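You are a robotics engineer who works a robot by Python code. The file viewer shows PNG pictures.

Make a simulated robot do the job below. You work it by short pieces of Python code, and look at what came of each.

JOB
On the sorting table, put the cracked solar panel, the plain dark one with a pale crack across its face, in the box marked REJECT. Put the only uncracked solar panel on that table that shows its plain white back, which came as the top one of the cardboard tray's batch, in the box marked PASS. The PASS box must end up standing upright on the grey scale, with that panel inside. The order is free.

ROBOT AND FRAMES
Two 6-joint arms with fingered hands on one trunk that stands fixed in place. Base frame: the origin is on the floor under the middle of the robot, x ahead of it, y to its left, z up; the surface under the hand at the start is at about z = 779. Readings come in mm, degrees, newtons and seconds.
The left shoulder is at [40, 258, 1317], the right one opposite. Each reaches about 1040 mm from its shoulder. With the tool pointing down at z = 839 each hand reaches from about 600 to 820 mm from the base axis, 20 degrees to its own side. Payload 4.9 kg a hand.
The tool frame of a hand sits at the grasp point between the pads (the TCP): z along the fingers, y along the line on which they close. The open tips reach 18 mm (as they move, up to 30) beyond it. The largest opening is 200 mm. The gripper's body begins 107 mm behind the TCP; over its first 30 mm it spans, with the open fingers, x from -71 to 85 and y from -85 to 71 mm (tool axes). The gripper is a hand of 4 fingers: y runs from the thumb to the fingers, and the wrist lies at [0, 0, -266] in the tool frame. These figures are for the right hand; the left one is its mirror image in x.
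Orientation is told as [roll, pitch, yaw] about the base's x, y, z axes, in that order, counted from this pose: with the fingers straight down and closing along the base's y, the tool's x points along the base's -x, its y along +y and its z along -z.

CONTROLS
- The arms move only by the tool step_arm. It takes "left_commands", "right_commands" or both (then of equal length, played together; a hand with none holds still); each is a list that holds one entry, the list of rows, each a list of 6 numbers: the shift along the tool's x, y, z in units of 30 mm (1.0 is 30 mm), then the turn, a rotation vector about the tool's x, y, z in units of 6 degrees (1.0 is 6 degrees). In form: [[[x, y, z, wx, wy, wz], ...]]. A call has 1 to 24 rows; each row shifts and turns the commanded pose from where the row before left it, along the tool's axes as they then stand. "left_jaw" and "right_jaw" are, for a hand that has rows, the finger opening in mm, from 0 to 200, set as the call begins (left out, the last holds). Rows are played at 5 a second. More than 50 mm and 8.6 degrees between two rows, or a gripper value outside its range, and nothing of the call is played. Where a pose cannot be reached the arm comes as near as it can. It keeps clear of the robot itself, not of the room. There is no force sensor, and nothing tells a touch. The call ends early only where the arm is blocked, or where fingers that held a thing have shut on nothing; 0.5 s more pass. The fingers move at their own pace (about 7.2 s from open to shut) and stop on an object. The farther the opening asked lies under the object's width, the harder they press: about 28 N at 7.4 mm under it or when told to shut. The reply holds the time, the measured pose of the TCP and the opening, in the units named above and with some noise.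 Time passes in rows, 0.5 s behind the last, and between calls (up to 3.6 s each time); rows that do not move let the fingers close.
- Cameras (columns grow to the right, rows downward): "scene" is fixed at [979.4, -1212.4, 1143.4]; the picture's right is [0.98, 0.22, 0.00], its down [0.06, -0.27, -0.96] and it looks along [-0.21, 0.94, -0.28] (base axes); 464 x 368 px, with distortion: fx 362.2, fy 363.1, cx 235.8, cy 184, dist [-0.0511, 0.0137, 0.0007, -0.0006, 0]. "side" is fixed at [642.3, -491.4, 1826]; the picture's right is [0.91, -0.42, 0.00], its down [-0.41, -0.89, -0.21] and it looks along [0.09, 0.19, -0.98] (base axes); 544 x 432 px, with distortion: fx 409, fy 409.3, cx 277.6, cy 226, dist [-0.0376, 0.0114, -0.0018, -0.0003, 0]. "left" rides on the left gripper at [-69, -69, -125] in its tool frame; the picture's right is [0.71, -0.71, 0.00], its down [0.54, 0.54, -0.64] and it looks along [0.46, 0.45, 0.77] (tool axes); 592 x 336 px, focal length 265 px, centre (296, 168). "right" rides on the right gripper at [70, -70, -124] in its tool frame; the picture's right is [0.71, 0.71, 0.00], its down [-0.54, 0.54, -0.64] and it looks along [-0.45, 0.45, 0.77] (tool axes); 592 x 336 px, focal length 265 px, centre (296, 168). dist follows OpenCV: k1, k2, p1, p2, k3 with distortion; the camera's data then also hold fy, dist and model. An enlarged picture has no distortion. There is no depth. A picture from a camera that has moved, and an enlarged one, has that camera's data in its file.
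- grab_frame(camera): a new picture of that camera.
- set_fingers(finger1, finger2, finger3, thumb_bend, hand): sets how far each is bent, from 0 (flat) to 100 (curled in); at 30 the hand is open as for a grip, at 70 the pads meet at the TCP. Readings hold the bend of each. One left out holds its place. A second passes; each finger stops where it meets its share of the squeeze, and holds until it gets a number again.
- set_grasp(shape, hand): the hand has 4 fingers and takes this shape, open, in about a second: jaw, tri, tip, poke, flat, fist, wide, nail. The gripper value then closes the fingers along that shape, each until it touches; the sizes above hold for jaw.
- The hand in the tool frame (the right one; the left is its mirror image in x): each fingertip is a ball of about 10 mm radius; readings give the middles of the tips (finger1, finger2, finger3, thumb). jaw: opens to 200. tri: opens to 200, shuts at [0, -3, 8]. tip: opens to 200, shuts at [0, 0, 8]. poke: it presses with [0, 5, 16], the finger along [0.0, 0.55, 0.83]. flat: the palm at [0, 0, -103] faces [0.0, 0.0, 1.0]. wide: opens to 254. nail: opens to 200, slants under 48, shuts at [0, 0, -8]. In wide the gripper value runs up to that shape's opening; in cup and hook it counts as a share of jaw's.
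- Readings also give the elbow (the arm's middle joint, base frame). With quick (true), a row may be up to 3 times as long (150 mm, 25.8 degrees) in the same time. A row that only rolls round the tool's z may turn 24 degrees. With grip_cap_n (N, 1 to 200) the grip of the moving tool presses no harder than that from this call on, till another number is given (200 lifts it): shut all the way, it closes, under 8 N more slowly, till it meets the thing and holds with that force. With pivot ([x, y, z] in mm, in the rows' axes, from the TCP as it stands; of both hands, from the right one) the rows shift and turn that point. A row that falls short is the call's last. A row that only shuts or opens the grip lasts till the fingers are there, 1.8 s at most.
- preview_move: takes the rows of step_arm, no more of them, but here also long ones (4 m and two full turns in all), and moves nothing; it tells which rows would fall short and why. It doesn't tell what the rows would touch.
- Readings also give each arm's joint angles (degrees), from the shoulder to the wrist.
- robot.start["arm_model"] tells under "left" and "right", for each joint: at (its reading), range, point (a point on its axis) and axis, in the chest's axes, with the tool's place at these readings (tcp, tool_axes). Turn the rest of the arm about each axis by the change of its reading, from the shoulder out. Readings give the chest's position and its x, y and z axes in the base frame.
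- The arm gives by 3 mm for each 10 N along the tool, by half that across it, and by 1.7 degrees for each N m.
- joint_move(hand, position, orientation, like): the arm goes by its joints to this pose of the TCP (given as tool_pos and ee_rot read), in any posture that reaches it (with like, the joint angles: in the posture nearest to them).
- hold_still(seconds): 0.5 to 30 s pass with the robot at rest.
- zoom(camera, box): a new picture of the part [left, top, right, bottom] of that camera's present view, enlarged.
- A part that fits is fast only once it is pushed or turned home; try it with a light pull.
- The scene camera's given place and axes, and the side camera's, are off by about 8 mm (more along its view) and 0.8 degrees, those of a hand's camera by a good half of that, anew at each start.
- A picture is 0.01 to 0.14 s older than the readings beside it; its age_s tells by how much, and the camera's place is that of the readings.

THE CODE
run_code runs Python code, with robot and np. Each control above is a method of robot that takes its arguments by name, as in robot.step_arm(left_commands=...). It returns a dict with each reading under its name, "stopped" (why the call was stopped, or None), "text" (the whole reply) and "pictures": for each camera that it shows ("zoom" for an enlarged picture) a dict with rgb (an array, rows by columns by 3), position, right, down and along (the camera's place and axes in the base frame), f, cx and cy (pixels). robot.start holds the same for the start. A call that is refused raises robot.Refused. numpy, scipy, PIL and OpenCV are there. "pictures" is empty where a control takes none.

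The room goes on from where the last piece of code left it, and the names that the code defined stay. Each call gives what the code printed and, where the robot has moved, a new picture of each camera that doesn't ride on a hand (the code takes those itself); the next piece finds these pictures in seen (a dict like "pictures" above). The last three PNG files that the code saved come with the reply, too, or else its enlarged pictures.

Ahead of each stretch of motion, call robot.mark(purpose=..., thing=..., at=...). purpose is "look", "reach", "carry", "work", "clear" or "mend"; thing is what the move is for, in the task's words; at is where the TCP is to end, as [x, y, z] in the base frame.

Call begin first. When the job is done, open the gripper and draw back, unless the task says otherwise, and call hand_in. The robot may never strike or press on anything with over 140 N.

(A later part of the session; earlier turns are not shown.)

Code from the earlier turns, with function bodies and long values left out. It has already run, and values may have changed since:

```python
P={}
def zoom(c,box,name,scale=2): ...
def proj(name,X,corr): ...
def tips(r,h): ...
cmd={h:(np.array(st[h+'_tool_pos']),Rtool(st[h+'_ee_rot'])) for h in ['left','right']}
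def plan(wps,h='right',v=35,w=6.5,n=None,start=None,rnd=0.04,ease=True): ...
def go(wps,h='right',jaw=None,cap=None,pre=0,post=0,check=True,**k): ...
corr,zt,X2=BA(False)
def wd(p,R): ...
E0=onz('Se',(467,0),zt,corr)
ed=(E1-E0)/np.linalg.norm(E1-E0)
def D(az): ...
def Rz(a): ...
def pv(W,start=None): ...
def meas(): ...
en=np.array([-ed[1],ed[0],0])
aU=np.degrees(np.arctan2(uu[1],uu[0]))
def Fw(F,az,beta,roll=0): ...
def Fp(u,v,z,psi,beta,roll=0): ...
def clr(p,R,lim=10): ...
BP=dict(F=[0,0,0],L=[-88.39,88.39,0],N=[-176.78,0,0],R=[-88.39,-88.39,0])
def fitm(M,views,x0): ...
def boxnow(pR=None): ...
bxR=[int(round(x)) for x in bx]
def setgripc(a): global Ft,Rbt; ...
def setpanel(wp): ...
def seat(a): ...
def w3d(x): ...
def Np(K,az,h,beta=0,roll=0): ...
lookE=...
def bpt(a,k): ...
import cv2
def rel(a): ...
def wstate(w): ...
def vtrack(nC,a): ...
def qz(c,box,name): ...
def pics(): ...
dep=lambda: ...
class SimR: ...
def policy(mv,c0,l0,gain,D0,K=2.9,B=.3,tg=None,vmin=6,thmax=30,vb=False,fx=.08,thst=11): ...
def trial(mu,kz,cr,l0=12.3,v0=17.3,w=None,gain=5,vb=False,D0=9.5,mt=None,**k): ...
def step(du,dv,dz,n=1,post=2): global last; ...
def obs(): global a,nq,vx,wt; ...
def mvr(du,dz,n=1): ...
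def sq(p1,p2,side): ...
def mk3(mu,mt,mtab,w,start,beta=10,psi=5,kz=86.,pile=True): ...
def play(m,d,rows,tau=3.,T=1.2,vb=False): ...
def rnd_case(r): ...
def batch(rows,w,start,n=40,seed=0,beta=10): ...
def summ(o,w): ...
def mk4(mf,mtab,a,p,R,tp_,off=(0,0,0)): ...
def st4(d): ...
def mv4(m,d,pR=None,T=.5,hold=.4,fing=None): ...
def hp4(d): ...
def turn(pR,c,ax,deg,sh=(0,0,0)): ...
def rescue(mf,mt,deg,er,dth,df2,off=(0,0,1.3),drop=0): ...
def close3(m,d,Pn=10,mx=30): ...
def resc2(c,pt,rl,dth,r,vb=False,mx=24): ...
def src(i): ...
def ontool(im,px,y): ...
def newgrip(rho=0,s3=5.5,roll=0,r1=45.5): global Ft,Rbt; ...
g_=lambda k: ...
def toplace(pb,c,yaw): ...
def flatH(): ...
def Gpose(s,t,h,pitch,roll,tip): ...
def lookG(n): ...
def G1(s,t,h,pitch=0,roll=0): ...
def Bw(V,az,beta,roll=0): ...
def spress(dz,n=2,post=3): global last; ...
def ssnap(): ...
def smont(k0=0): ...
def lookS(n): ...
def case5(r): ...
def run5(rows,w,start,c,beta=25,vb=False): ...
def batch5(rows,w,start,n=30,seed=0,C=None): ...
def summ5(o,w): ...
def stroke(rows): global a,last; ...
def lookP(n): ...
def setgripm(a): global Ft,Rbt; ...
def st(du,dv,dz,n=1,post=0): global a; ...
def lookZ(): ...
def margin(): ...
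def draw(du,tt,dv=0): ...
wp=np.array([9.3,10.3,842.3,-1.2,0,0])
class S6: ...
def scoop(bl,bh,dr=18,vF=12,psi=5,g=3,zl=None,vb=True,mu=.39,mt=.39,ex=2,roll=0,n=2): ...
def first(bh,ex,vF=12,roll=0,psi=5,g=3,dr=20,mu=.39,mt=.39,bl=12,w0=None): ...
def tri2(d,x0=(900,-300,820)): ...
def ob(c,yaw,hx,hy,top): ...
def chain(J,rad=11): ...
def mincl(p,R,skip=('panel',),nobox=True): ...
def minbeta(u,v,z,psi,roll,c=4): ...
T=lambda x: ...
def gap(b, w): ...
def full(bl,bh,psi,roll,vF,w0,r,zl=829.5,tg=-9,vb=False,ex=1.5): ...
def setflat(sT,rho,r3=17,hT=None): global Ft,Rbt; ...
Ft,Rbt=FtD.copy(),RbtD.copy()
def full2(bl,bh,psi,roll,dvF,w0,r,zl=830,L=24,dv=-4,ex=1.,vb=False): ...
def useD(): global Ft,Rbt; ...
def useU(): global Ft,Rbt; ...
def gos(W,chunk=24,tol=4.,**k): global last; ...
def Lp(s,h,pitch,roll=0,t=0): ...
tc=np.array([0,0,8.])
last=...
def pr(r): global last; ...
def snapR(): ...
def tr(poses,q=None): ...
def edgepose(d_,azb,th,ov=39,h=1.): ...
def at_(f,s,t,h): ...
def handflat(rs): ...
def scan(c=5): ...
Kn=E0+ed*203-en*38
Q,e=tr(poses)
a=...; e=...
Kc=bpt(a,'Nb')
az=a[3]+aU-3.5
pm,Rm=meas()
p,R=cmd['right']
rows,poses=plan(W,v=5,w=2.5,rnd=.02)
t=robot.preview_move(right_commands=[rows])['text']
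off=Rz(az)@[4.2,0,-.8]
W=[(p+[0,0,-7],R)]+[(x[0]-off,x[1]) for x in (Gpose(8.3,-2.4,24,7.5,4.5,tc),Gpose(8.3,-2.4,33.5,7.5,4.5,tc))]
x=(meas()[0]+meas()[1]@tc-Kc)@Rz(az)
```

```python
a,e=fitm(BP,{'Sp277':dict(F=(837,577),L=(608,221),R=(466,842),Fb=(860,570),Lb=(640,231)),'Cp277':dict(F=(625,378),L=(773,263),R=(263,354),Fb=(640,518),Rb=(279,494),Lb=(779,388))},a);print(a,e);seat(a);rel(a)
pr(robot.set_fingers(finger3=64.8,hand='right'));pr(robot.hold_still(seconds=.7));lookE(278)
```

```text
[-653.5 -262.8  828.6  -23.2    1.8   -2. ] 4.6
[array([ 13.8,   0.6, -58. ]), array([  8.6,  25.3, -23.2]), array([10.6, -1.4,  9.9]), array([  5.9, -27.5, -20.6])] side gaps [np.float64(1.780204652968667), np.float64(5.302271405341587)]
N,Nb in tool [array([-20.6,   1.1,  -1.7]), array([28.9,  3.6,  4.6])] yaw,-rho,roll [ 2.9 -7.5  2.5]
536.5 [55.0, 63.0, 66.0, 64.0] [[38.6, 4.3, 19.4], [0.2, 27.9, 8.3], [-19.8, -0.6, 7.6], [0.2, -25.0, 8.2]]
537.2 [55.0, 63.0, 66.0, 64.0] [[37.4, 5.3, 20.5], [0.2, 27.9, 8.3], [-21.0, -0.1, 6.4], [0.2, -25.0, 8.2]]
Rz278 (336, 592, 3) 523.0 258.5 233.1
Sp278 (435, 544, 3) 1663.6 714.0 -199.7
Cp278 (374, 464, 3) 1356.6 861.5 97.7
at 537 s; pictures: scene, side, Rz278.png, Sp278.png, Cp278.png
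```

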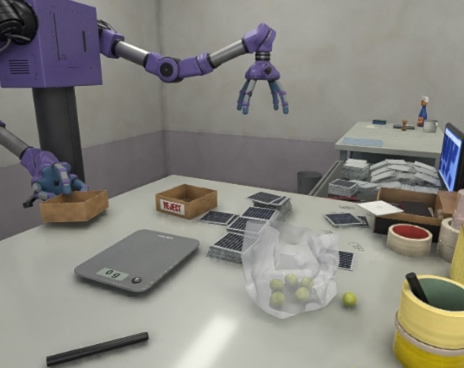

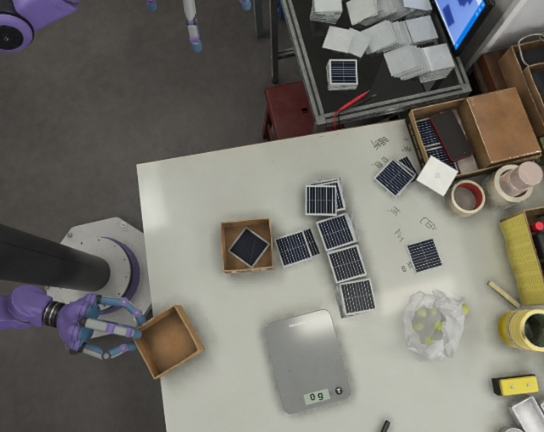

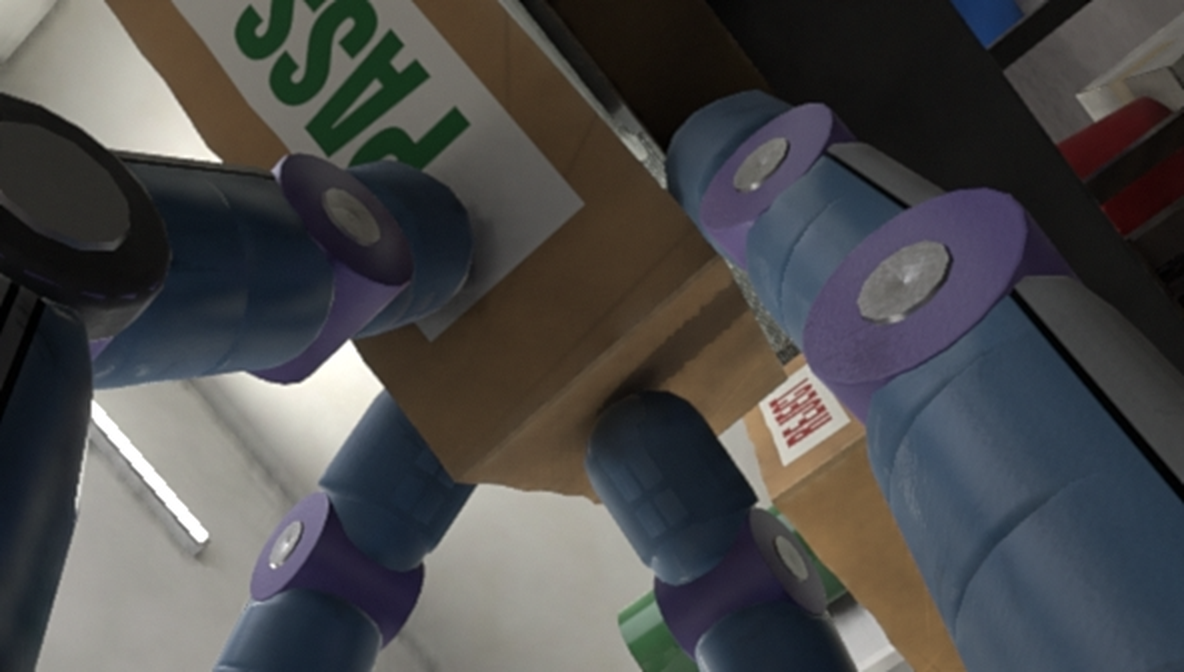

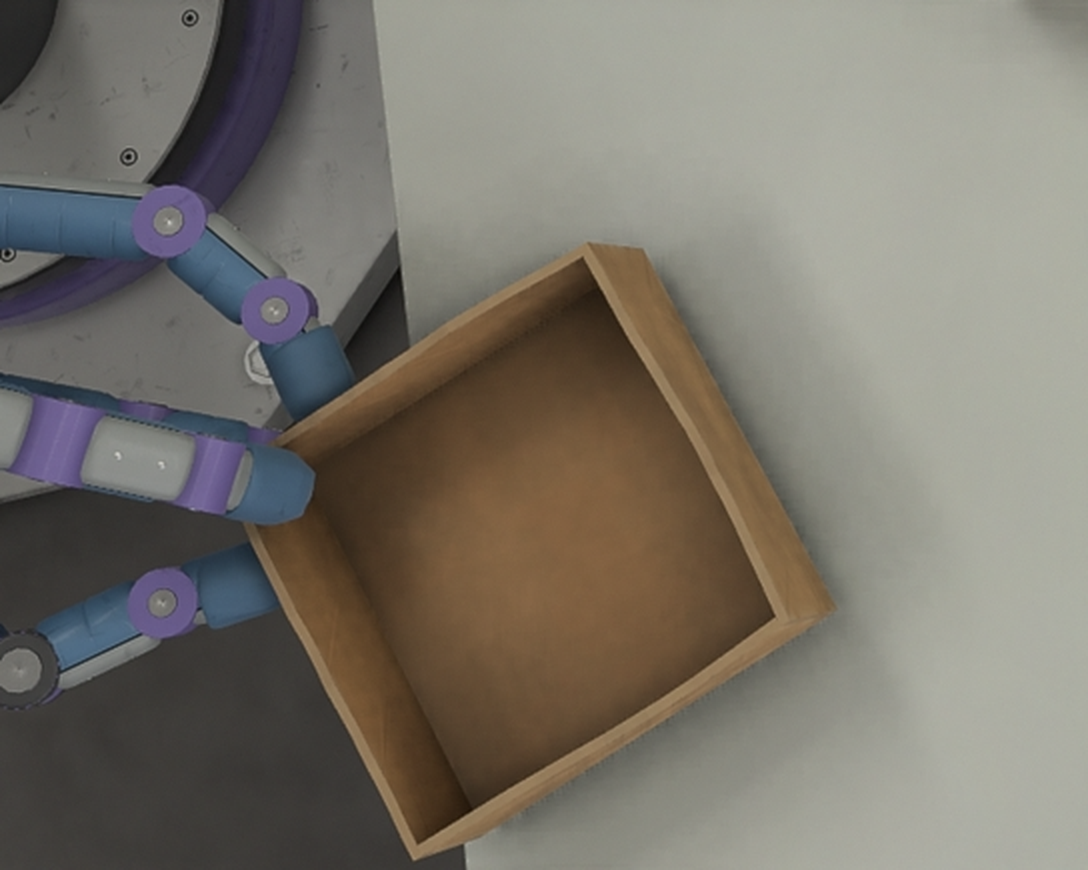

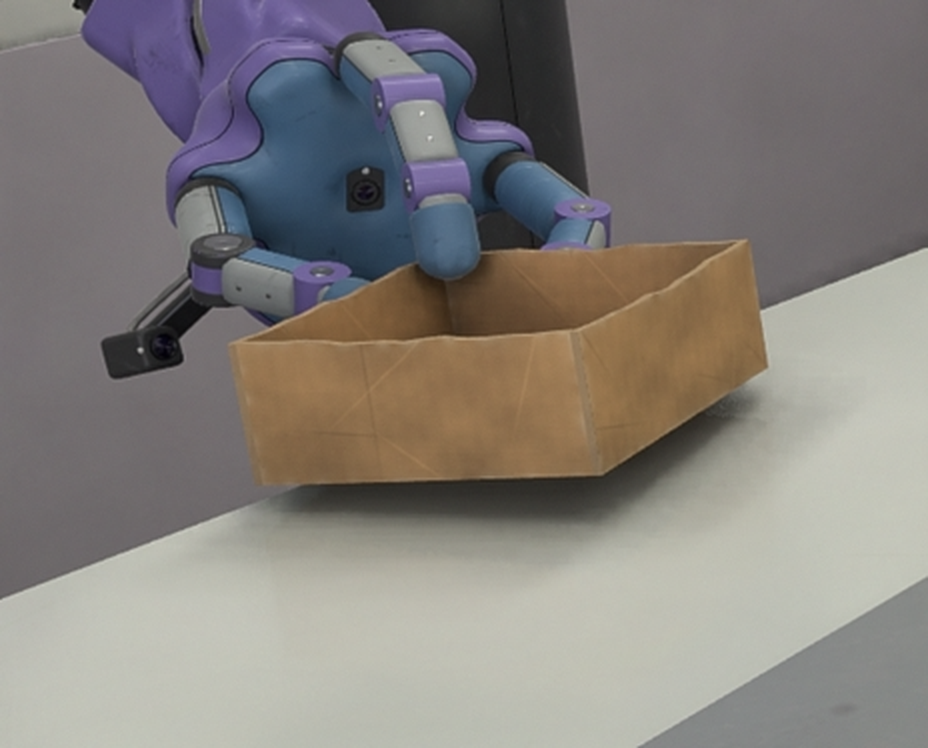

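```python
import inspect, time
x0=boxnow();print(x0)
a,e=fitm(BP,{'Sp278':dict(F=(786,622),L=(588,242),R=(415,861),Fb=(836,609),Lb=(642,249)),'Cp278':dict(F=(577,330),L=(748,239),R=(229,344),Fb=(602,475),Rb=(257,485),Lb=(769,367))},x0);print(a,e)
seat(a);rel(a);handflat([27.9,21,25]);setgripm(a);print(Ft);scan()
print({k:bpt(a,k) for k in BP})
lookE(279)
```

```text
[-665.3 -291.3  829.7  -33.6    1.    -5.1]
[-665.7 -270.8  846.5  -26.6   -5.7    0.7] 2.4
[array([ 14.1,   0.3, -57.5]), array([ 11.2,  26.6, -20.8]), array([15.4,  0.8,  2.8]), array([ 12.3, -26.1, -15.6])] side gaps [np.float64(0.8434912046994114), np.float64(-0.23375470184221747)]
N,Nb in tool [array([-14.3,  -0.3,  -7.7]), array([33.8,  4.6,  5. ])] yaw,-rho,roll [ -1.3 -14.7   5.9]
[-59.2  -4.1 163.2]
8 [((13.5, 772), ['s1/f1']), ((16.5, 749), ['s1/f1']), ((9.0, 769), ['s1/f1']), ((11.0, 745), ['s1/f1'])]
10 [((13.0, 773), ['s1/f1']), ((16.0, 750), ['s1/f1']), ((8.5, 770), ['s1/f1']), ((10.5, 746), ['s1/f1'])]
12 [((15.0, 773), []), ((14.0, 752), ['s1/f1']), ((7.5, 773), []), ((8.5, 750), ['s1/f1'])]
14 [(None, None), ((12.5, 755), ['s2/f1']), ((9.0, 772), []), ((7.0, 754), ['s2/f1'])]
16 [(None, None), ((12.5, 758), ['s2/f1']), ((11.0, 773), []), ((7.0, 757), ['s2/f1'])]
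{'F': array([ 432.7, -478.9,  846.5]), 'L': array([ 418.3, -355. ,  838.9]), 'N': array([ 294.6, -370. ,  829.1]), 'R': array([ 309. , -494. ,  836.7]), 'Fb': array([ 437. , -481.5,  796.8]), 'Lb': array([ 422.5, -357.5,  789.2]), 'Nb': array([ 298.8, -372.6,  779.3]), 'Rb': array([ 313.3, -496.5,  786.9])}
Rz279 (336, 592, 3) 523.0 258.5 233.1
Sp279 (435, 544, 3) 1663.6 714.0 -199.7
Cp279 (374, 464, 3) 1356.6 861.5 97.7
at 537 s; pictures: Rz279.png, Sp279.png, Cp279.png
```

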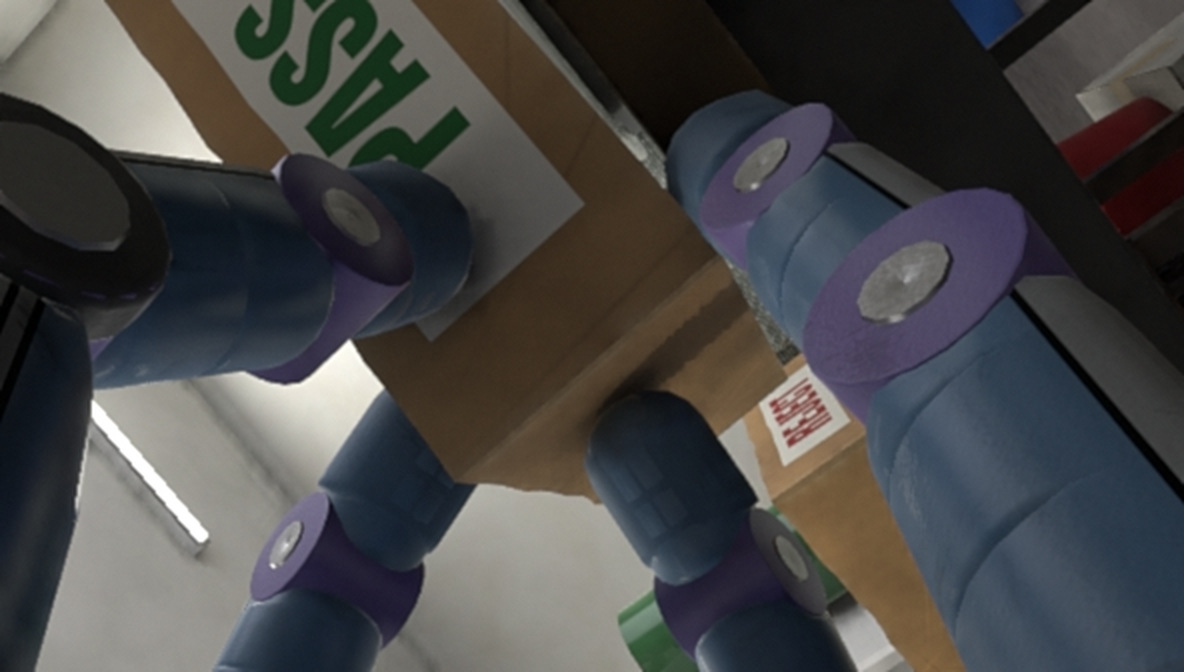

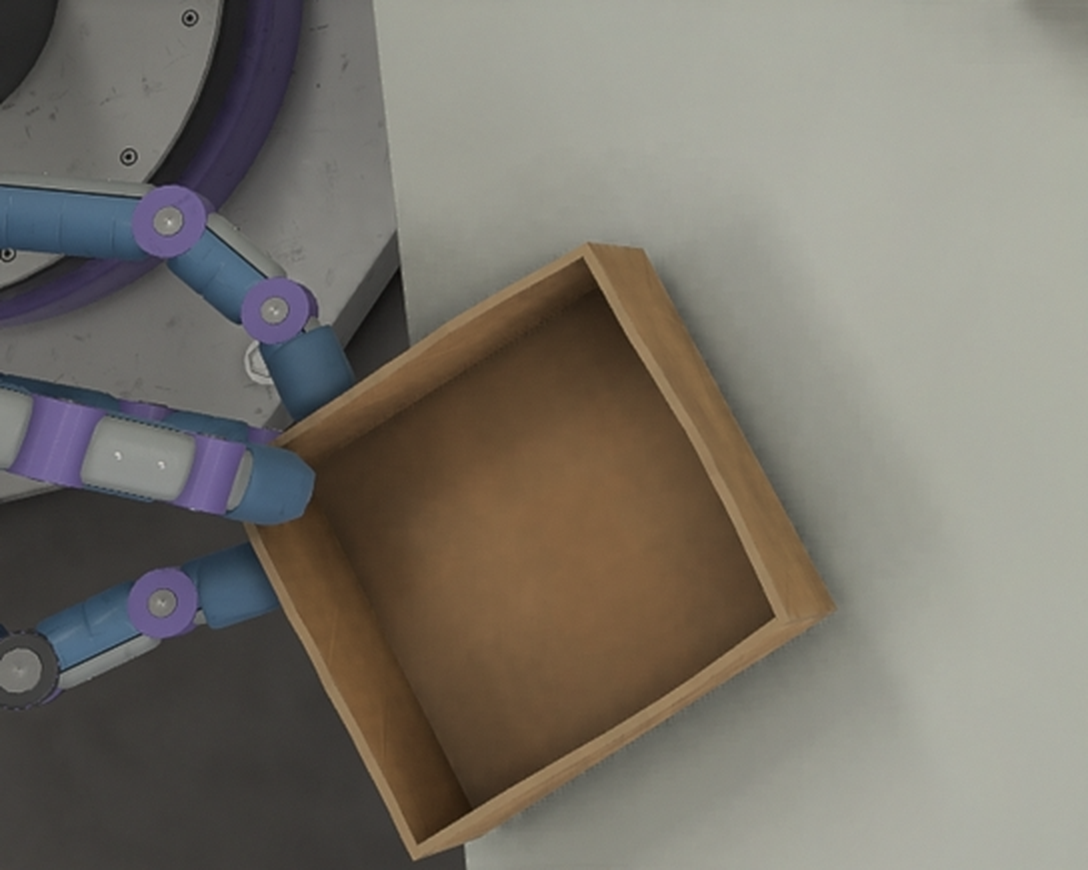

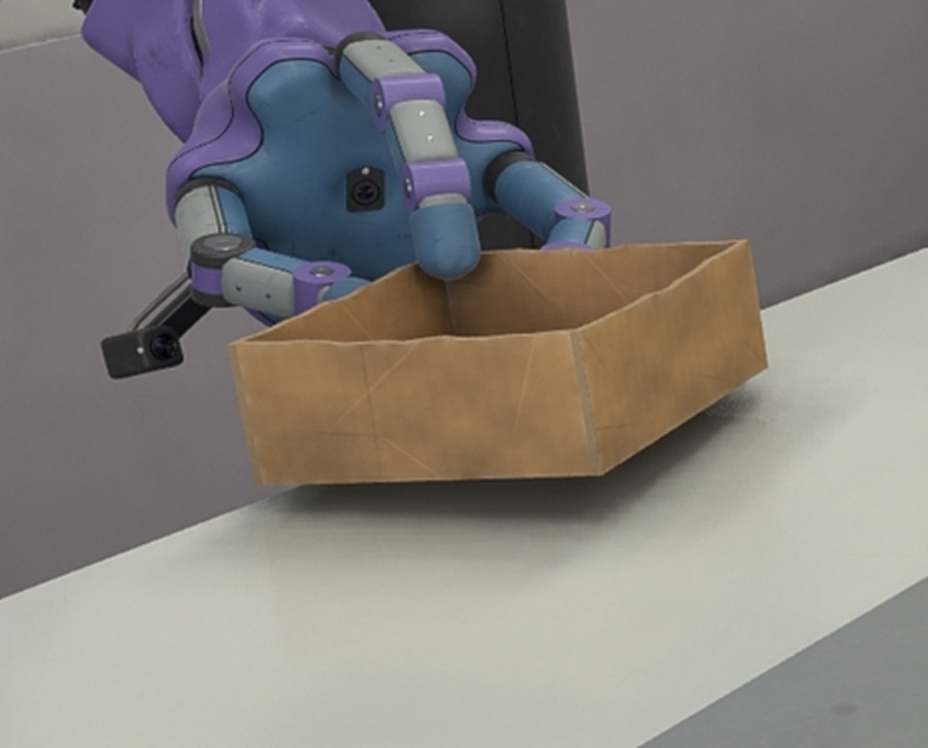

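```python
setgripc(a);print(boxnow(cmd['right']))
setgripm(a);print(boxnow(cmd['right']))
p0,R0=cmd['right']
W1=[(p0+[0,0,25],R0),Fw([455,-478,895],-36,-3)]
W2=[Fw([520,-468,905],-27,-1),Fw([660,-450,930],-18,2),Fw([860,-390,935],-10,6),Fp(-95,8,895,12,10)]
rows,poses=plan(W1+W2,v=18,w=2)
Q,e=tr(poses);print(e,len(rows))
for (p,R),q in zip(poses,Q): print(p,w3d(boxnow((p,R))[:3]),q,round(wd(p,R)),clr(p,R,15))
```

```text
Ft [-55.3  -1.9 168.9]
[-665.7 -270.8  846.5  -26.6   -5.7    0.7]
[-671.1 -270.2  851.3  -27.1   -7.3    1.3]
7.256426999891241e-12 40
[ 296. -372.  820.] [ 429.2 -477.2  856.8] [ -54.8  -12.6    0.   115.6 -116.2  -43.4   46.7] 467 {'tab/box': 11.7}
[ 298.5 -372.8  831.3] [ 432.6 -477.3  866.7] [ -55.7  -13.     0.   118.1 -115.3  -41.3   43.9] 453 {}
[ 303.2 -374.2  845.2] [ 439.  -477.4  877.9] [ -56.7  -13.1    0.   121.3 -113.1  -38.4   39.3] 436 {}
[ 309.9 -376.1  856.8] [ 448.  -477.3  886.4] [ -57.3  -12.5    0.   124.2 -109.1  -35.7   33.4] 419 {}
[ 318.3 -378.4  865.7] [ 459.1 -476.6  892.3] [ -57.3  -11.     0.   126.5 -103.4  -33.7   26.9] 406 {}
[ 327.9 -381.   872.2] [ 471.7 -475.4  896.3] [-57.   -8.3   0.  128.1 -96.7 -32.8  20.7] 397 {}
[ 338.4 -383.6  877. ] [ 485.2 -473.7  899.3] [-56.3  -5.    0.  129.2 -89.8 -32.7  15.4] 390 {}
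[ 349.6 -386.1  880.9] [ 499.3 -471.6  901.7] [-55.4  -1.2   0.  130.  -83.  -33.3  10.9] 386 {}
[ 361.9 -388.4  884.7] [ 514.2 -469.4  904.2] [-54.3   2.6   0.  130.6 -76.3 -34.2   6.9] 382 {}
[ 375.7 -390.3  888.6] [ 530.3 -467.1  906.9] [-52.8   6.2   0.  131.1 -69.8 -35.3   3.1] 380 {}
[ 391.  -391.7  892.9] [ 547.6 -464.8  909.9] [-50.9   9.3   0.  131.3 -63.5 -36.5  -0.8] 378 {}
[ 407.4 -392.8  897.3] [ 565.7 -462.4  913.1] [-48.8  12.2   0.  131.4 -57.3 -37.7  -4.6] 378 {}
[ 424.3 -393.7  901.7] [ 584.2 -460.1  916.4] [-46.5  14.8   0.  131.4 -51.3 -39.   -8. ] 378 {}
[ 441.4 -394.6  906.2] [ 602.7 -457.6  919.6] [-44.   17.3   0.  131.1 -45.7 -40.2 -11.1] 379 {}
[ 458.5 -395.3  910.6] [ 621.1 -455.1  922.8] [-41.5  19.5   0.  130.7 -40.4 -41.3 -14.1] 382 {}
[ 475.7 -395.6  914.6] [ 639.5 -452.2  925.7] [-38.9  21.3   0.  130.2 -35.5 -42.1 -17.1] 385 {}
[ 492.8 -395.1  918.1] [ 657.7 -448.7  928. ] [-36.2  22.2   0.  129.4 -30.8 -42.6 -20.5] 390 {}
[ 510.1 -393.5  920.9] [ 675.8 -444.6  929.6] [-33.3  22.3   0.  128.3 -26.6 -42.8 -24.5] 396 {}
[ 527.4 -391.   922.9] [ 693.9 -439.8  930.6] [-30.2  21.6   0.  127.1 -22.6 -42.9 -29. ] 403 {}
[ 544.7 -388.   924.7] [ 711.9 -434.6  931.2] [-27.2  20.6   0.  125.7 -18.8 -43.  -33.5] 411 {}
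[ 562.  -384.8  926.2] [ 729.8 -429.3  931.7] [-24.2  19.5   0.  124.2 -15.3 -43.2 -37.8] 420 {}
[ 579.4 -381.6  927.8] [ 747.7 -424.   932.2] [-21.2  18.4   0.  122.5 -12.1 -43.5 -41.9] 429 {}
[ 596.7 -378.3  929.3] [ 765.6 -418.6  932.6] [-18.2  17.3   0.  120.8  -9.  -43.9 -45.7] 439 {}
[ 614.1 -375.   930.8] [ 783.5 -413.2  933.1] [-15.3  16.3   0.  118.9  -6.2 -44.3 -49.2] 449 {}
[ 631.4 -371.8  932.3] [ 801.3 -407.8  933.5] [-12.4  15.3   0.  116.9  -3.7 -44.7 -52.4] 460 {}
[ 648.7 -368.5  933.7] [ 819.  -402.4  933.8] [ -9.5  14.4   0.  114.8  -1.3 -45.2 -55.4] 471 {}
[ 666.  -365.2  934.7] [ 836.8 -396.9  933.7] [ -6.7  13.6   0.  112.6   0.8 -45.5 -58.2] 483 {}
[ 683.3 -361.9  935. ] [ 854.5 -391.2  932.9] [ -3.9  12.7   0.  110.2   2.7 -45.6 -60.9] 495 {}
[ 700.6 -358.5  934.3] [ 872.1 -385.3  931.1] [ -1.2  12.    0.  107.5   4.5 -45.6 -63.5] 509 {}
[ 717.8 -355.   932.7] [ 889.7 -379.1  928.3] [  1.4  11.3   0.  104.7   6.2 -45.3 -66.2] 523 {}
[ 735.  -351.5  930.4] [ 907.2 -372.8  925. ] [  4.   10.7   0.  101.7   7.8 -44.8 -68.8] 538 {}
[ 752.1 -348.   927.9] [ 924.7 -366.4  921.4] [  6.7  10.1   0.   98.5   9.4 -44.3 -71.3] 553 {}
[ 769.3 -344.5  925.4] [ 942.1 -360.   917.7] [  9.3   9.6   0.   95.2  10.9 -43.6 -73.9] 568 {}
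[ 786.5 -341.   922.8] [ 959.5 -353.6  914. ] [ 11.9   9.1   0.   91.8  12.4 -42.9 -76.5] 584 {}
[ 803.6 -337.5  920.2] [ 976.7 -347.2  910.3] [ 14.6   8.6   0.   88.2  13.9 -42.1 -79.1] 600 {}
[ 820.8 -334.   917.6] [ 994.  -340.8  906.6] [ 17.4   8.2   0.   84.4  15.3 -41.2 -81.7] 615 {}
[ 838.  -330.4  915.1] [1011.2 -334.4  902.9] [ 20.2   7.8   0.   80.4  16.8 -40.3 -84.4] 631 {}
[ 855.1 -326.9  912.5] [1028.3 -327.9  899.2] [ 23.1   7.4   0.   76.1  18.3 -39.1 -87.2] 648 {}
[ 868.  -324.3  910.6] [1041.1 -323.1  896.5] [ 25.4   7.1   0.   72.7  19.5 -38.2 -89.5] 660 {}
[ 874.9 -322.9  909.5] [1047.9 -320.6  895. ] [ 26.7   7.    0.   70.8  20.2 -37.7 -90.7] 666 {}
at 537 s; pictures: none, as the robot has not moved
```

```python
robot.mark(purpose='carry',thing='PASS box',at=[float(x) for x in W2[-1][0]])
gos(W1+W2[:1],v=14,w=1.8)
zoom('right',bxR,'Rz280');zoom('side',[130,255,290,383],'Sp280');zoom('scene',[30,130,170,241],'Cp280')
a=boxnow();print(a)
for n in ('Sp280','Cp280'): print(n,{k:proj(n,bpt(a,k),corr).round() for k in BP})
```

```text
t 538.1 stop None pos [298.1, -374.0, 826.9] rot [-28.6, -79.6, -9.3] gap 34.6 bend [55.0, 63.0, 66.0, 64.0]
  q [-55.5, -12.4, 0.0, 118.0, -113.1, -41.1, 41.9] tips [[37.4, 5.3, 20.5], [0.2, 27.9, 8.3], [-21.0, -0.1, 6.4], [0.2, -25.0, 8.2]]
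  cmd [ 365.7 -390.6  886.3] [ 2.9  5.7 11.8]
   ["right hand out of reach, approached as far as the arm can: row 3 (row 3: the arm would meet the robot's body; short by 13.0 mm and 1.0 degrees)", "right joints allow a turn about the tool's z of: [130.0, -210.0]"]
Rz280 (336, 592, 3) 523.0 258.5 233.1
Sp280 (435, 544, 3) 1370.6 500.9 -97.3
Cp280 (374, 464, 3) 1174.2 677.5 182.3
[-873.8 -272.1  972.6 -116.1  -56.6   85.7]
Sp280 {'F': array([-293.,  853.]), 'L': array([-112.,  446.]), 'N': array([-12., 507.]), 'R': array([-166.,  868.]), 'Fb': array([-133.,  902.]), 'Lb': array([ 39., 492.]), 'Nb': array([120., 548.]), 'Rb': array([-26., 911.])}
Cp280 {'F': array([-62., 113.]), 'L': array([271., 140.]), 'N': array([244., 416.]), 'R': array([-83., 412.]), 'Fb': array([-46., 138.]), 'Lb': array([300., 165.]), 'Nb': array([270., 450.]), 'Rb': array([-68., 448.])}
at 538 s; pictures: scene, side, Rz280.png, Sp280.png, Cp280.png
```

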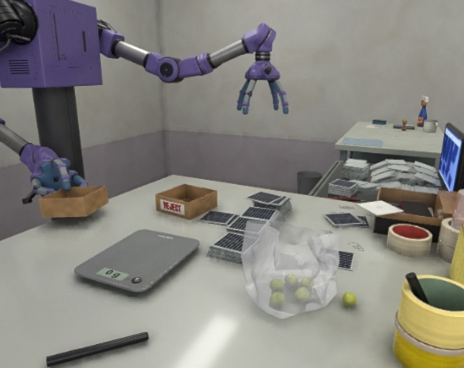

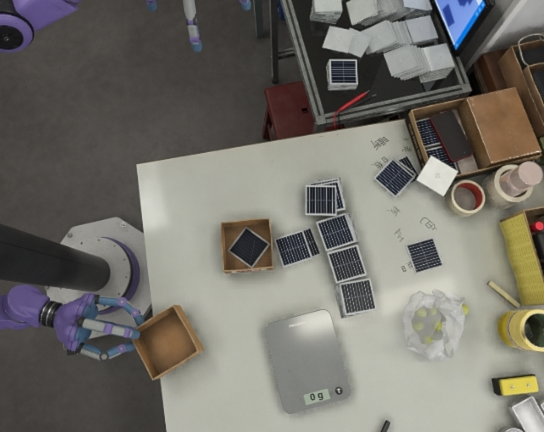

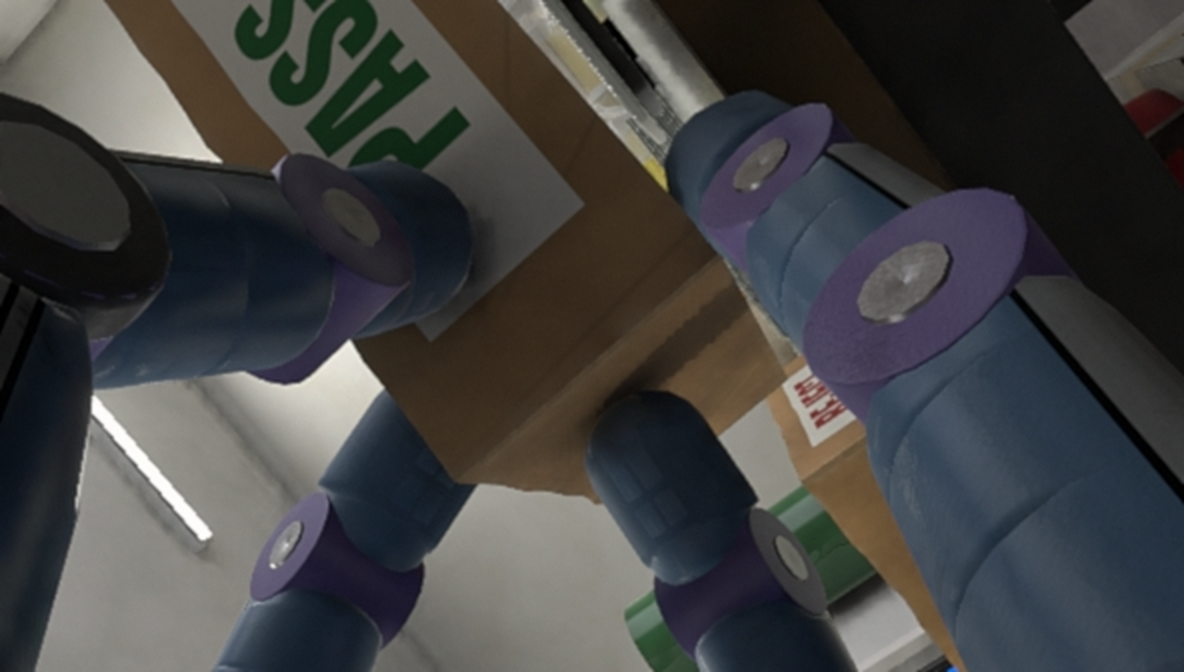

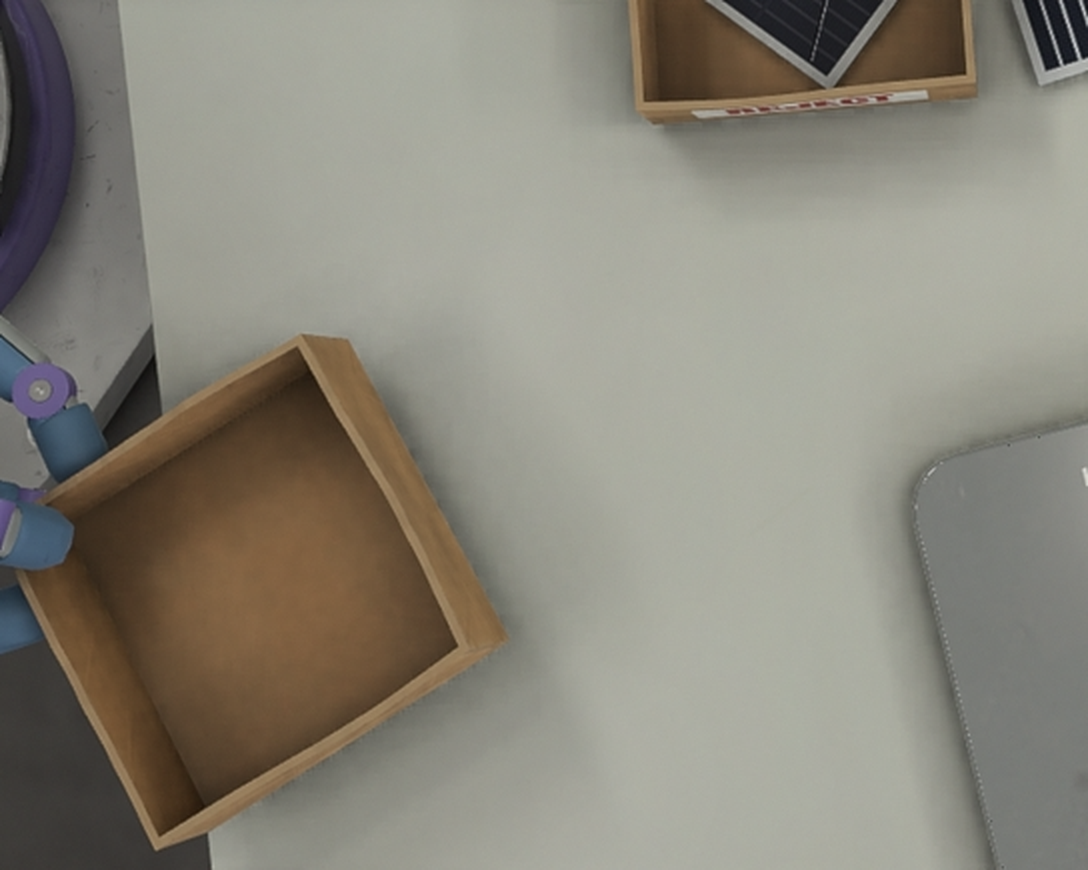

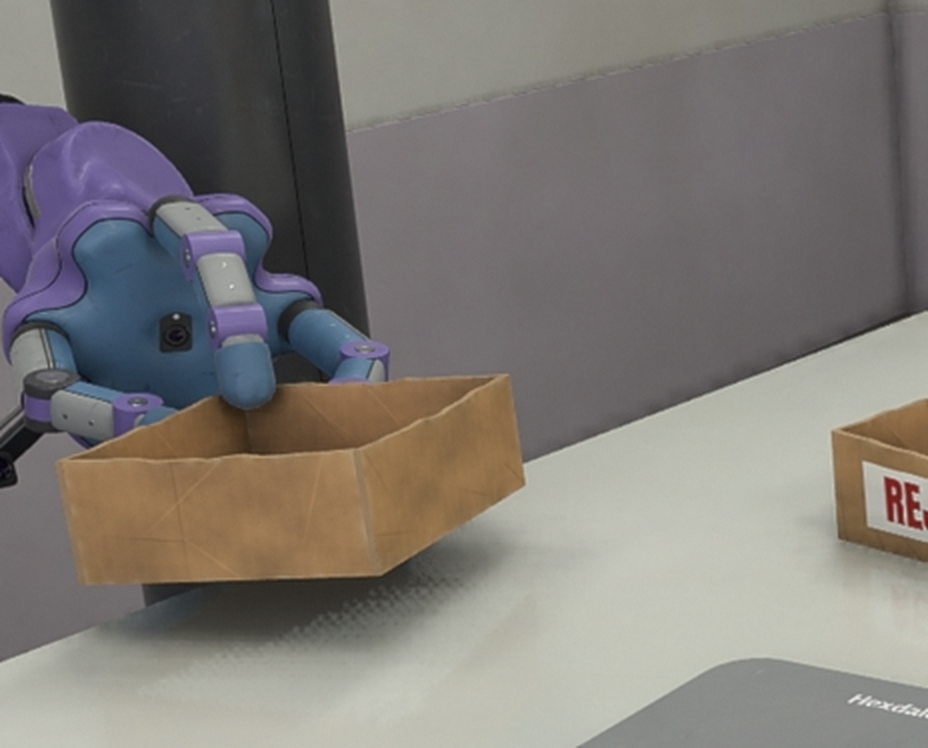

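```python
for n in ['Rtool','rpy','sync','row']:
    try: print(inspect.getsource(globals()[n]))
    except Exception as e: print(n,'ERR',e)
Rstart=R0.copy();R0=np.diag([-1.,1,-1])
print(meas(),boxnow())
print(robot.preview_move(right_commands=[[[0.]*6]])['text'])
```

```text
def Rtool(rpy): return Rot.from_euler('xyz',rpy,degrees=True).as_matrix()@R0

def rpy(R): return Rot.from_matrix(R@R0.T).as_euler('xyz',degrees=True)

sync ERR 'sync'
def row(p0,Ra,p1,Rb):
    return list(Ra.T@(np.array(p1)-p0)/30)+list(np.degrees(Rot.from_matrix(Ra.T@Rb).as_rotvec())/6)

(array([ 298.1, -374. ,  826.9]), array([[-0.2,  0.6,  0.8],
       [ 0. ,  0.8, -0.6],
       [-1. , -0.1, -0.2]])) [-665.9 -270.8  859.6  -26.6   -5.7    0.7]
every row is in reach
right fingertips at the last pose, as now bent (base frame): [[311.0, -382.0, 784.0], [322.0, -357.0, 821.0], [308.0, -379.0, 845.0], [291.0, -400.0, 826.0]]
at 538 s; pictures: scene, side
```

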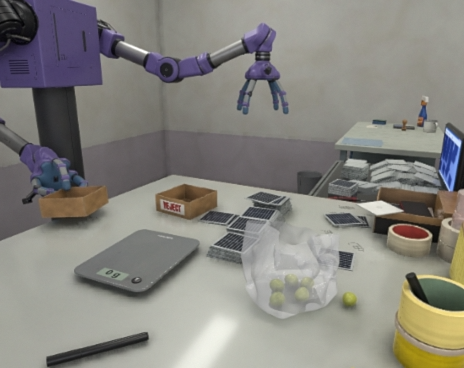

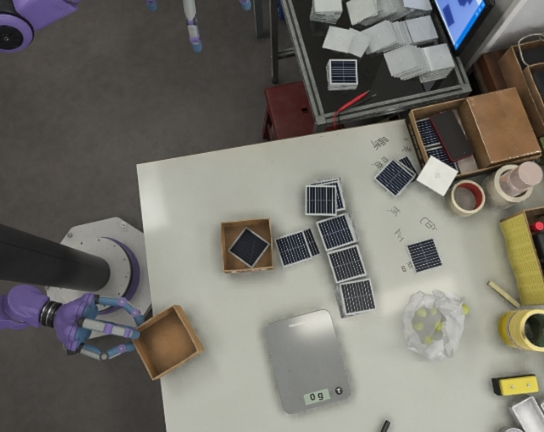

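```python
print(tips(last,'right'),ed,en)
cmd['right']=meas()
pc,Rc_=cmd['right']
def pvrows(W,**k):
    rows,poses=plan(W,**k);sub=poses[::max(1,int(np.ceil(len(poses)/23)))]+[poses[-1]]
    return pv(sub),poses
for cand in ([Fw([441,-485,880],-36,-5),Fw([475,-485,897],-32,-3),Fw([525,-472,908],-27,-1)],
             [Fw([443,-492,880],-35,-5),Fw([480,-492,897],-30,-3),Fw([530,-478,908],-25,-1)]):
    t_,poses=pvrows(cand,v=14,w=1.8);print(t_)
    Q,e=tr(poses)
    for (p,R),q in zip(poses,Q): print(p,q,clr(p,R,15))
```

```text
[[ 310.5 -381.3  786.4]
 [ 321.4 -357.   823. ]
 [ 306.7 -378.6  846.5]
 [ 289.3 -398.8  827.6]] [-0.3 -1.   0. ] [ 1.  -0.3  0. ]
every row is in reach
[ 298.9 -376.3  831.4] [ -56.1  -11.9    0.   119.1 -112.5  -40.3   40.9] {}
[ 300.4 -380.7  839.9] [ -56.9  -10.4    0.   120.9 -110.   -39.4   38.4] {}
[ 304.2 -385.9  850.5] [ -57.7   -8.2    0.   123.2 -106.   -38.3   34.6] {}
[ 313.2 -389.4  858.9] [ -57.6   -5.7    0.   125.2 -100.6  -37.1   29.7] {}
[ 322.6 -392.7  867. ] [-57.5  -2.9   0.  127.  -94.4 -36.4  24.4] {}
[ 333.  -394.8  873.9] [-57.   -0.1   0.  128.5 -88.2 -36.2  19.4] {}
[ 344.9 -394.8  878.8] [-56.    2.2   0.  129.5 -82.6 -35.9  14.8] {}
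[ 356.9 -394.7  883.7] [-55.    4.7   0.  130.3 -76.9 -36.1  10.2] {}
[ 365.9 -394.7  887.3] [-54.1   6.6   0.  130.9 -72.5 -36.4   7. ] {}
[ 370.7 -394.6  889.3] [-53.7   7.7   0.  131.2 -70.1 -36.6   5.4] {}
every row is in reach
[ 298.8 -377.4  830.6] [ -56.   -11.4    0.   118.9 -112.1  -40.5   41. ] {}
[ 300.1 -383.9  837.5] [ -56.7   -9.1    0.   120.5 -108.9  -40.    38.8] {}
[ 302.2 -392.3  846.6] [ -57.7   -5.6    0.   122.5 -104.1  -39.8   35.7] {}
[ 308.6 -397.6  854.3] [-58.   -2.4   0.  124.3 -99.1 -39.4  32.1] {}
[ 317.2 -401.3  861.3] [-58.    0.8   0.  125.9 -93.7 -39.   28.1] {}
[ 325.8 -404.9  868.3] [-57.9   4.4   0.  127.4 -87.8 -39.3  24.4] {}
[ 335.9 -406.8  874.3] [-57.5   7.6   0.  128.6 -82.2 -39.6  20.8] {}
[ 347.6 -406.6  879.1] [-56.6  10.1   0.  129.5 -77.2 -39.6  17. ] {}
[ 359.4 -406.4  883.8] [-55.6  12.8   0.  130.2 -72.1 -39.9  13.5] {}
[ 368.3 -406.2  887.4] [-54.8  14.9   0.  130.8 -68.2 -40.3  11.1] {}
[ 373.  -406.1  889.3] [-54.4  16.    0.  131.1 -66.2 -40.6   9.9] {}
at 538 s; pictures: scene, side
```

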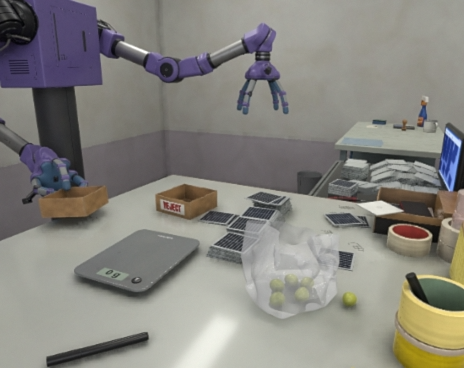

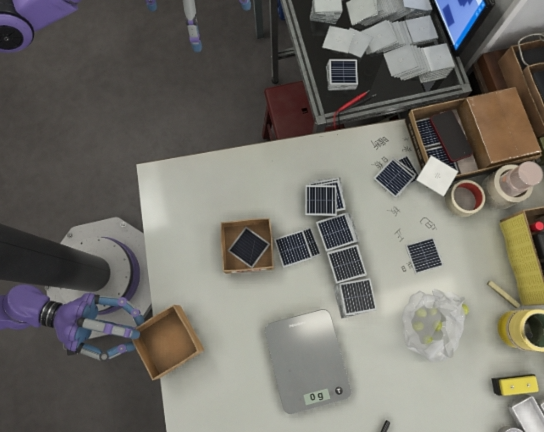

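```python
cmd['right']=(pc+[.9,-.6,-1.9],Rc_)
def gripshift(ref='Rz279'):
    p=robot.zoom(camera='right',box=bxR)['pictures']['zoom'];A_=cv2.cvtColor(np.asarray(P[ref]['rgb']),cv2.COLOR_RGB2GRAY);B_=cv2.cvtColor(np.asarray(p['rgb']),cv2.COLOR_RGB2GRAY)
    t=A_[5:75,125:240];r=cv2.matchTemplate(B_,t,cv2.TM_CCOEFF_NORMED);_,m,_,l=cv2.minMaxLoc(r);return (l[0]-125,l[1]-5,round(m,2))
print(gripshift())
W=[Fw([441,-485,880],-36,-5),Fw([475,-485,897],-32,-3),Fw([525,-472,910],-27,-2),Fw([660,-450,938],-18,0)]
t_,poses=pvrows(W,v=15,w=1.8);print(t_)
if 'every row' in t_:
    gos(W,v=15,w=1.8);print(gripshift(),boxnow())
```

```text
(0, 0, 1.0)
every row is in reach
t 542.2 stop None pos [494.3, -396.8, 921.6] rot [-22.7, -74.6, 4.9] gap 34.6 bend [55.0, 63.0, 66.0, 64.0]
  q [-36.4, 22.0, 0.0, 128.4, -36.6, -40.3, -17.0] tips [[37.4, 5.3, 20.5], [0.2, 27.9, 8.3], [-21.0, -0.1, 6.4], [0.2, -25.0, 8.2]]
  cmd [ 495.2 -397.6  922.3] [-21.  -74.2   3.4]
   ["right joints allow a turn about the tool's z of: [190.0, -150.0]"]
(0, 0, 1.0) [-450.2 -196.8  939.1   -6.6   -0.6   -0.3]
at 542 s; pictures: scene, side, 1532_zoom.png, 1535_zoom.png
```

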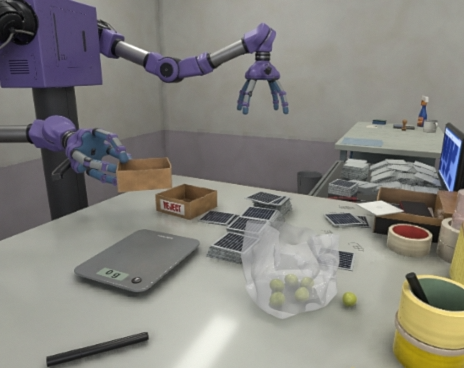

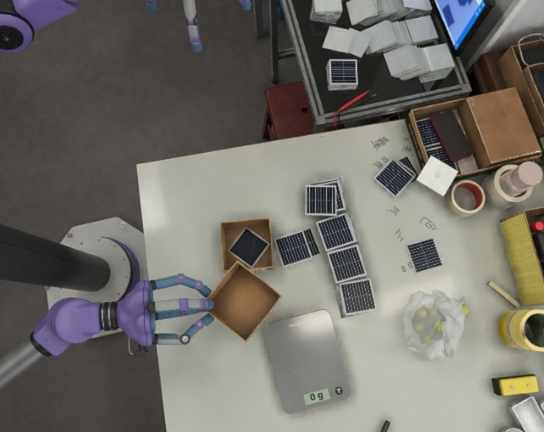

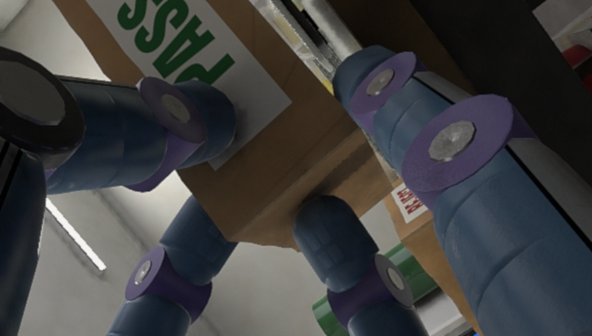

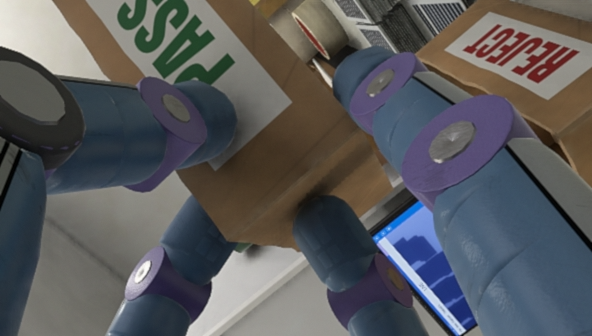

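```python
setpanel(wp)
for u,z in ((-60,860),(-56,845),(-53,836),(-45,834),(-35,833),(-25,832),(-15,832),(-3,832)):
    o=[]
    for psi in (10,12,14,16,18):
        v=16+(u+3)*T(psi)*.6
        m_=minbeta(u,v,z,psi,0,6);o.append((psi,m_,[k for k in clr(*Fp(u,v,z,psi,m_[0],0),8)] if m_ else None, round(gap([u,v,z,psi,m_[0],0],wp),1) if m_ else None))
    print(u,z,o)
```

```text
-60 860 [(10, (11.5, 711), ['s1/f1'], 99), (12, (10.5, 713), ['s1/f1'], 99), (14, (7.5, 720), ['s1/f1'], 99), (16, (7.0, 723), ['s2/f1'], 99), (18, (6.5, 728), ['s2/f1'], 99)]
-56 845 [(10, (16.0, 718), ['s1/f1'], 99), (12, (15.0, 719), ['s1/f1'], 99), (14, (11.5, 724), ['s1/f1', 's2/f1'], 99), (16, (11.5, 726), ['s2/f1'], 99), (18, (11.0, 730), ['s2/f1'], 99)]
-53 836 [(10, (18.5, 724), ['q/box', 's1/f1', 'panel/box'], 99), (12, (17.5, 725), ['q/box', 's1/f1', 'panel/box'], 99), (14, (14.0, 728), ['q/box', 's1/f1', 's2/f1', 'panel/box'], 99), (16, (14.0, 731), ['q/box', 's2/f1'], 99), (18, (13.5, 734), ['q/box', 's2/f1'], 99)]
-45 834 [(10, (18.0, 732), ['q/box', 's1/f1', 'panel/box'], 5.9), (12, (17.0, 733), ['q/box', 's1/f1', 'tab/box', 'panel/box'], 5.8), (14, (13.5, 737), ['q/box', 's1/f1', 's2/f1', 'tab/box', 'panel/box'], 6.1), (16, (13.5, 739), ['q/box', 's2/f1', 'tab/box', 'panel/box'], 99), (18, (13.5, 742), ['q/box', 's2/f1', 'tab/box', 'panel/box'], 99)]
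-35 833 [(10, (16.5, 742), ['q/box', 's1/f1', 'tab/box', 'panel/box'], 5.3), (12, (15.5, 743), ['q/box', 's1/f1', 'tab/box', 'panel/box'], 5.4), (14, (13.0, 747), ['q/box', 's2/f1', 'tab/box', 'panel/box'], 5.8), (16, (12.5, 750), ['q/box', 's2/f1', 'tab/box', 'panel/box'], 5.7), (18, (12.5, 753), ['q/box', 's2/f1', 'tab/box', 'panel/box'], 5.6)]
-25 832 [(10, (16.0, 751), ['q/box', 's1/f1', 'tab/box', 'panel/box'], 4.7), (12, (14.0, 753), ['q/box', 's1/f1', 'tab/box', 'panel/box'], 5.2), (14, (12.0, 757), ['q/box', 's2/f1', 'tab/box', 'panel/box'], 5.6), (16, (12.0, 760), ['q/box', 's2/f1', 'tab/box', 'panel/box'], 5.6), (18, (12.0, 763), ['q/box', 's2/f1', 'tab/box', 'panel/box'], 5.6)]
-15 832 [(10, (14.5, 761), ['q/box', 's1/f1', 'tab/box', 'panel/box'], 3.5), (12, (12.5, 764), ['q/box', 's1/f1', 'tab/box', 'panel/box'], 4.2), (14, (11.5, 767), ['q/box', 's2/f1', 'tab/box', 'panel/box'], 4.5), (16, (11.0, 770), ['q/box', 's2/f1', 'tab/box', 'panel/box'], 4.7), (18, (11.0, 773), ['q/box', 's2/f1', 'tab/box', 'panel/box'], 4.6)]
-3 832 [(10, (13.5, 773), ['q/box', 's1/f1', 'tab/box', 'tray/box', 'panel/box'], 2.3), (12, (15.0, 773), ['q/box', 'tab/box', 'tray/box', 'panel/box'], 1.5), (14, None, None, None), (16, None, None, None), (18, None, None, None)]
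at 542 s; pictures: none, as the robot has not moved
```

```python
W=[Fw([860,-390,938],-9,5),Fp(-100,2,900,13,9),Fp(-62,8,862,14,10.5)]
t_,poses=pvrows(W,v=19,w=1.8);print(t_,len(poses),[clr(*x,10) for x in poses[-6:]])
if 'every row' in t_:
    robot.mark(purpose='carry',thing='PASS box to the white panel',at=[float(x) for x in W[-1][0]])
    gos(W,v=19,w=1.8,chunk=14);print(gripshift(),boxnow())
    zoom('side',[340,125,482,239],'Sp281');zoom('scene',[310,165,425,257],'Cp281');a=boxnow()
    for n in ('Sp281','Cp281'): print(n,{k:proj(n,bpt(a,k),corr).round() for k in BP})
```

```text
every row is in reach 25 [{}, {}, {}, {}, {}, {}]
t 545.3 stop None pos [717.0, -357.0, 935.7] rot [-16.3, -68.9, 9.8] gap 34.6 bend [55.0, 63.0, 66.0, 64.0]
  q [0.7, 12.6, 0.0, 104.9, 6.9, -42.9, -67.2] tips [[37.4, 5.3, 20.5], [0.2, 27.9, 8.3], [-21.0, -0.1, 6.4], [0.2, -25.0, 8.2]]
  cmd [ 716.9 -358.7  933.2] [-15.4 -68.8   8.8]
   ["right joints allow a turn about the tool's z of: [240.0, -100.0]"]
t 548.0 stop None pos [906.9, -336.0, 880.0] rot [-12.7, -64.2, 16.1] gap 34.6 bend [55.0, 63.0, 66.0, 64.0]
  q [33.2, 7.9, 0.0, 56.4, 27.3, -29.9, -103.0] tips [[37.4, 5.3, 20.5], [0.2, 27.9, 8.3], [-21.0, -0.1, 6.4], [0.2, -25.0, 8.2]]
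  cmd [ 907.5 -335.6  878. ] [-12.2 -64.1  15.6]
   ["right joints allow a turn about the tool's z of: [270.0, -70.0]"]
(0, 0, 0.99) [-62.5   7.5 864.4  14.   10.4  -0.2]
Sp281 (435, 544, 3) 1544.3 -235.8 384.5
Cp281 (374, 464, 3) 1425.9 -292.8 79.5
Sp281 {'F': array([563., 421.]), 'L': array([208., 294.]), 'N': array([120., 632.]), 'R': array([490., 762.]), 'Fb': array([495., 480.]), 'Lb': array([156., 359.]), 'Nb': array([ 70., 683.]), 'Rb': array([423., 807.])}
Cp281 {'F': array([320., 248.]), 'L': array([ 34., 111.]), 'N': array([-231.,  122.]), 'R': array([ 49., 272.]), 'Fb': array([277., 392.]), 'Lb': array([ -1., 244.]), 'Nb': array([-265.,  265.]), 'Rb': array([  7., 429.])}
at 548 s; pictures: scene, side, Sp281.png, Cp281.png
```

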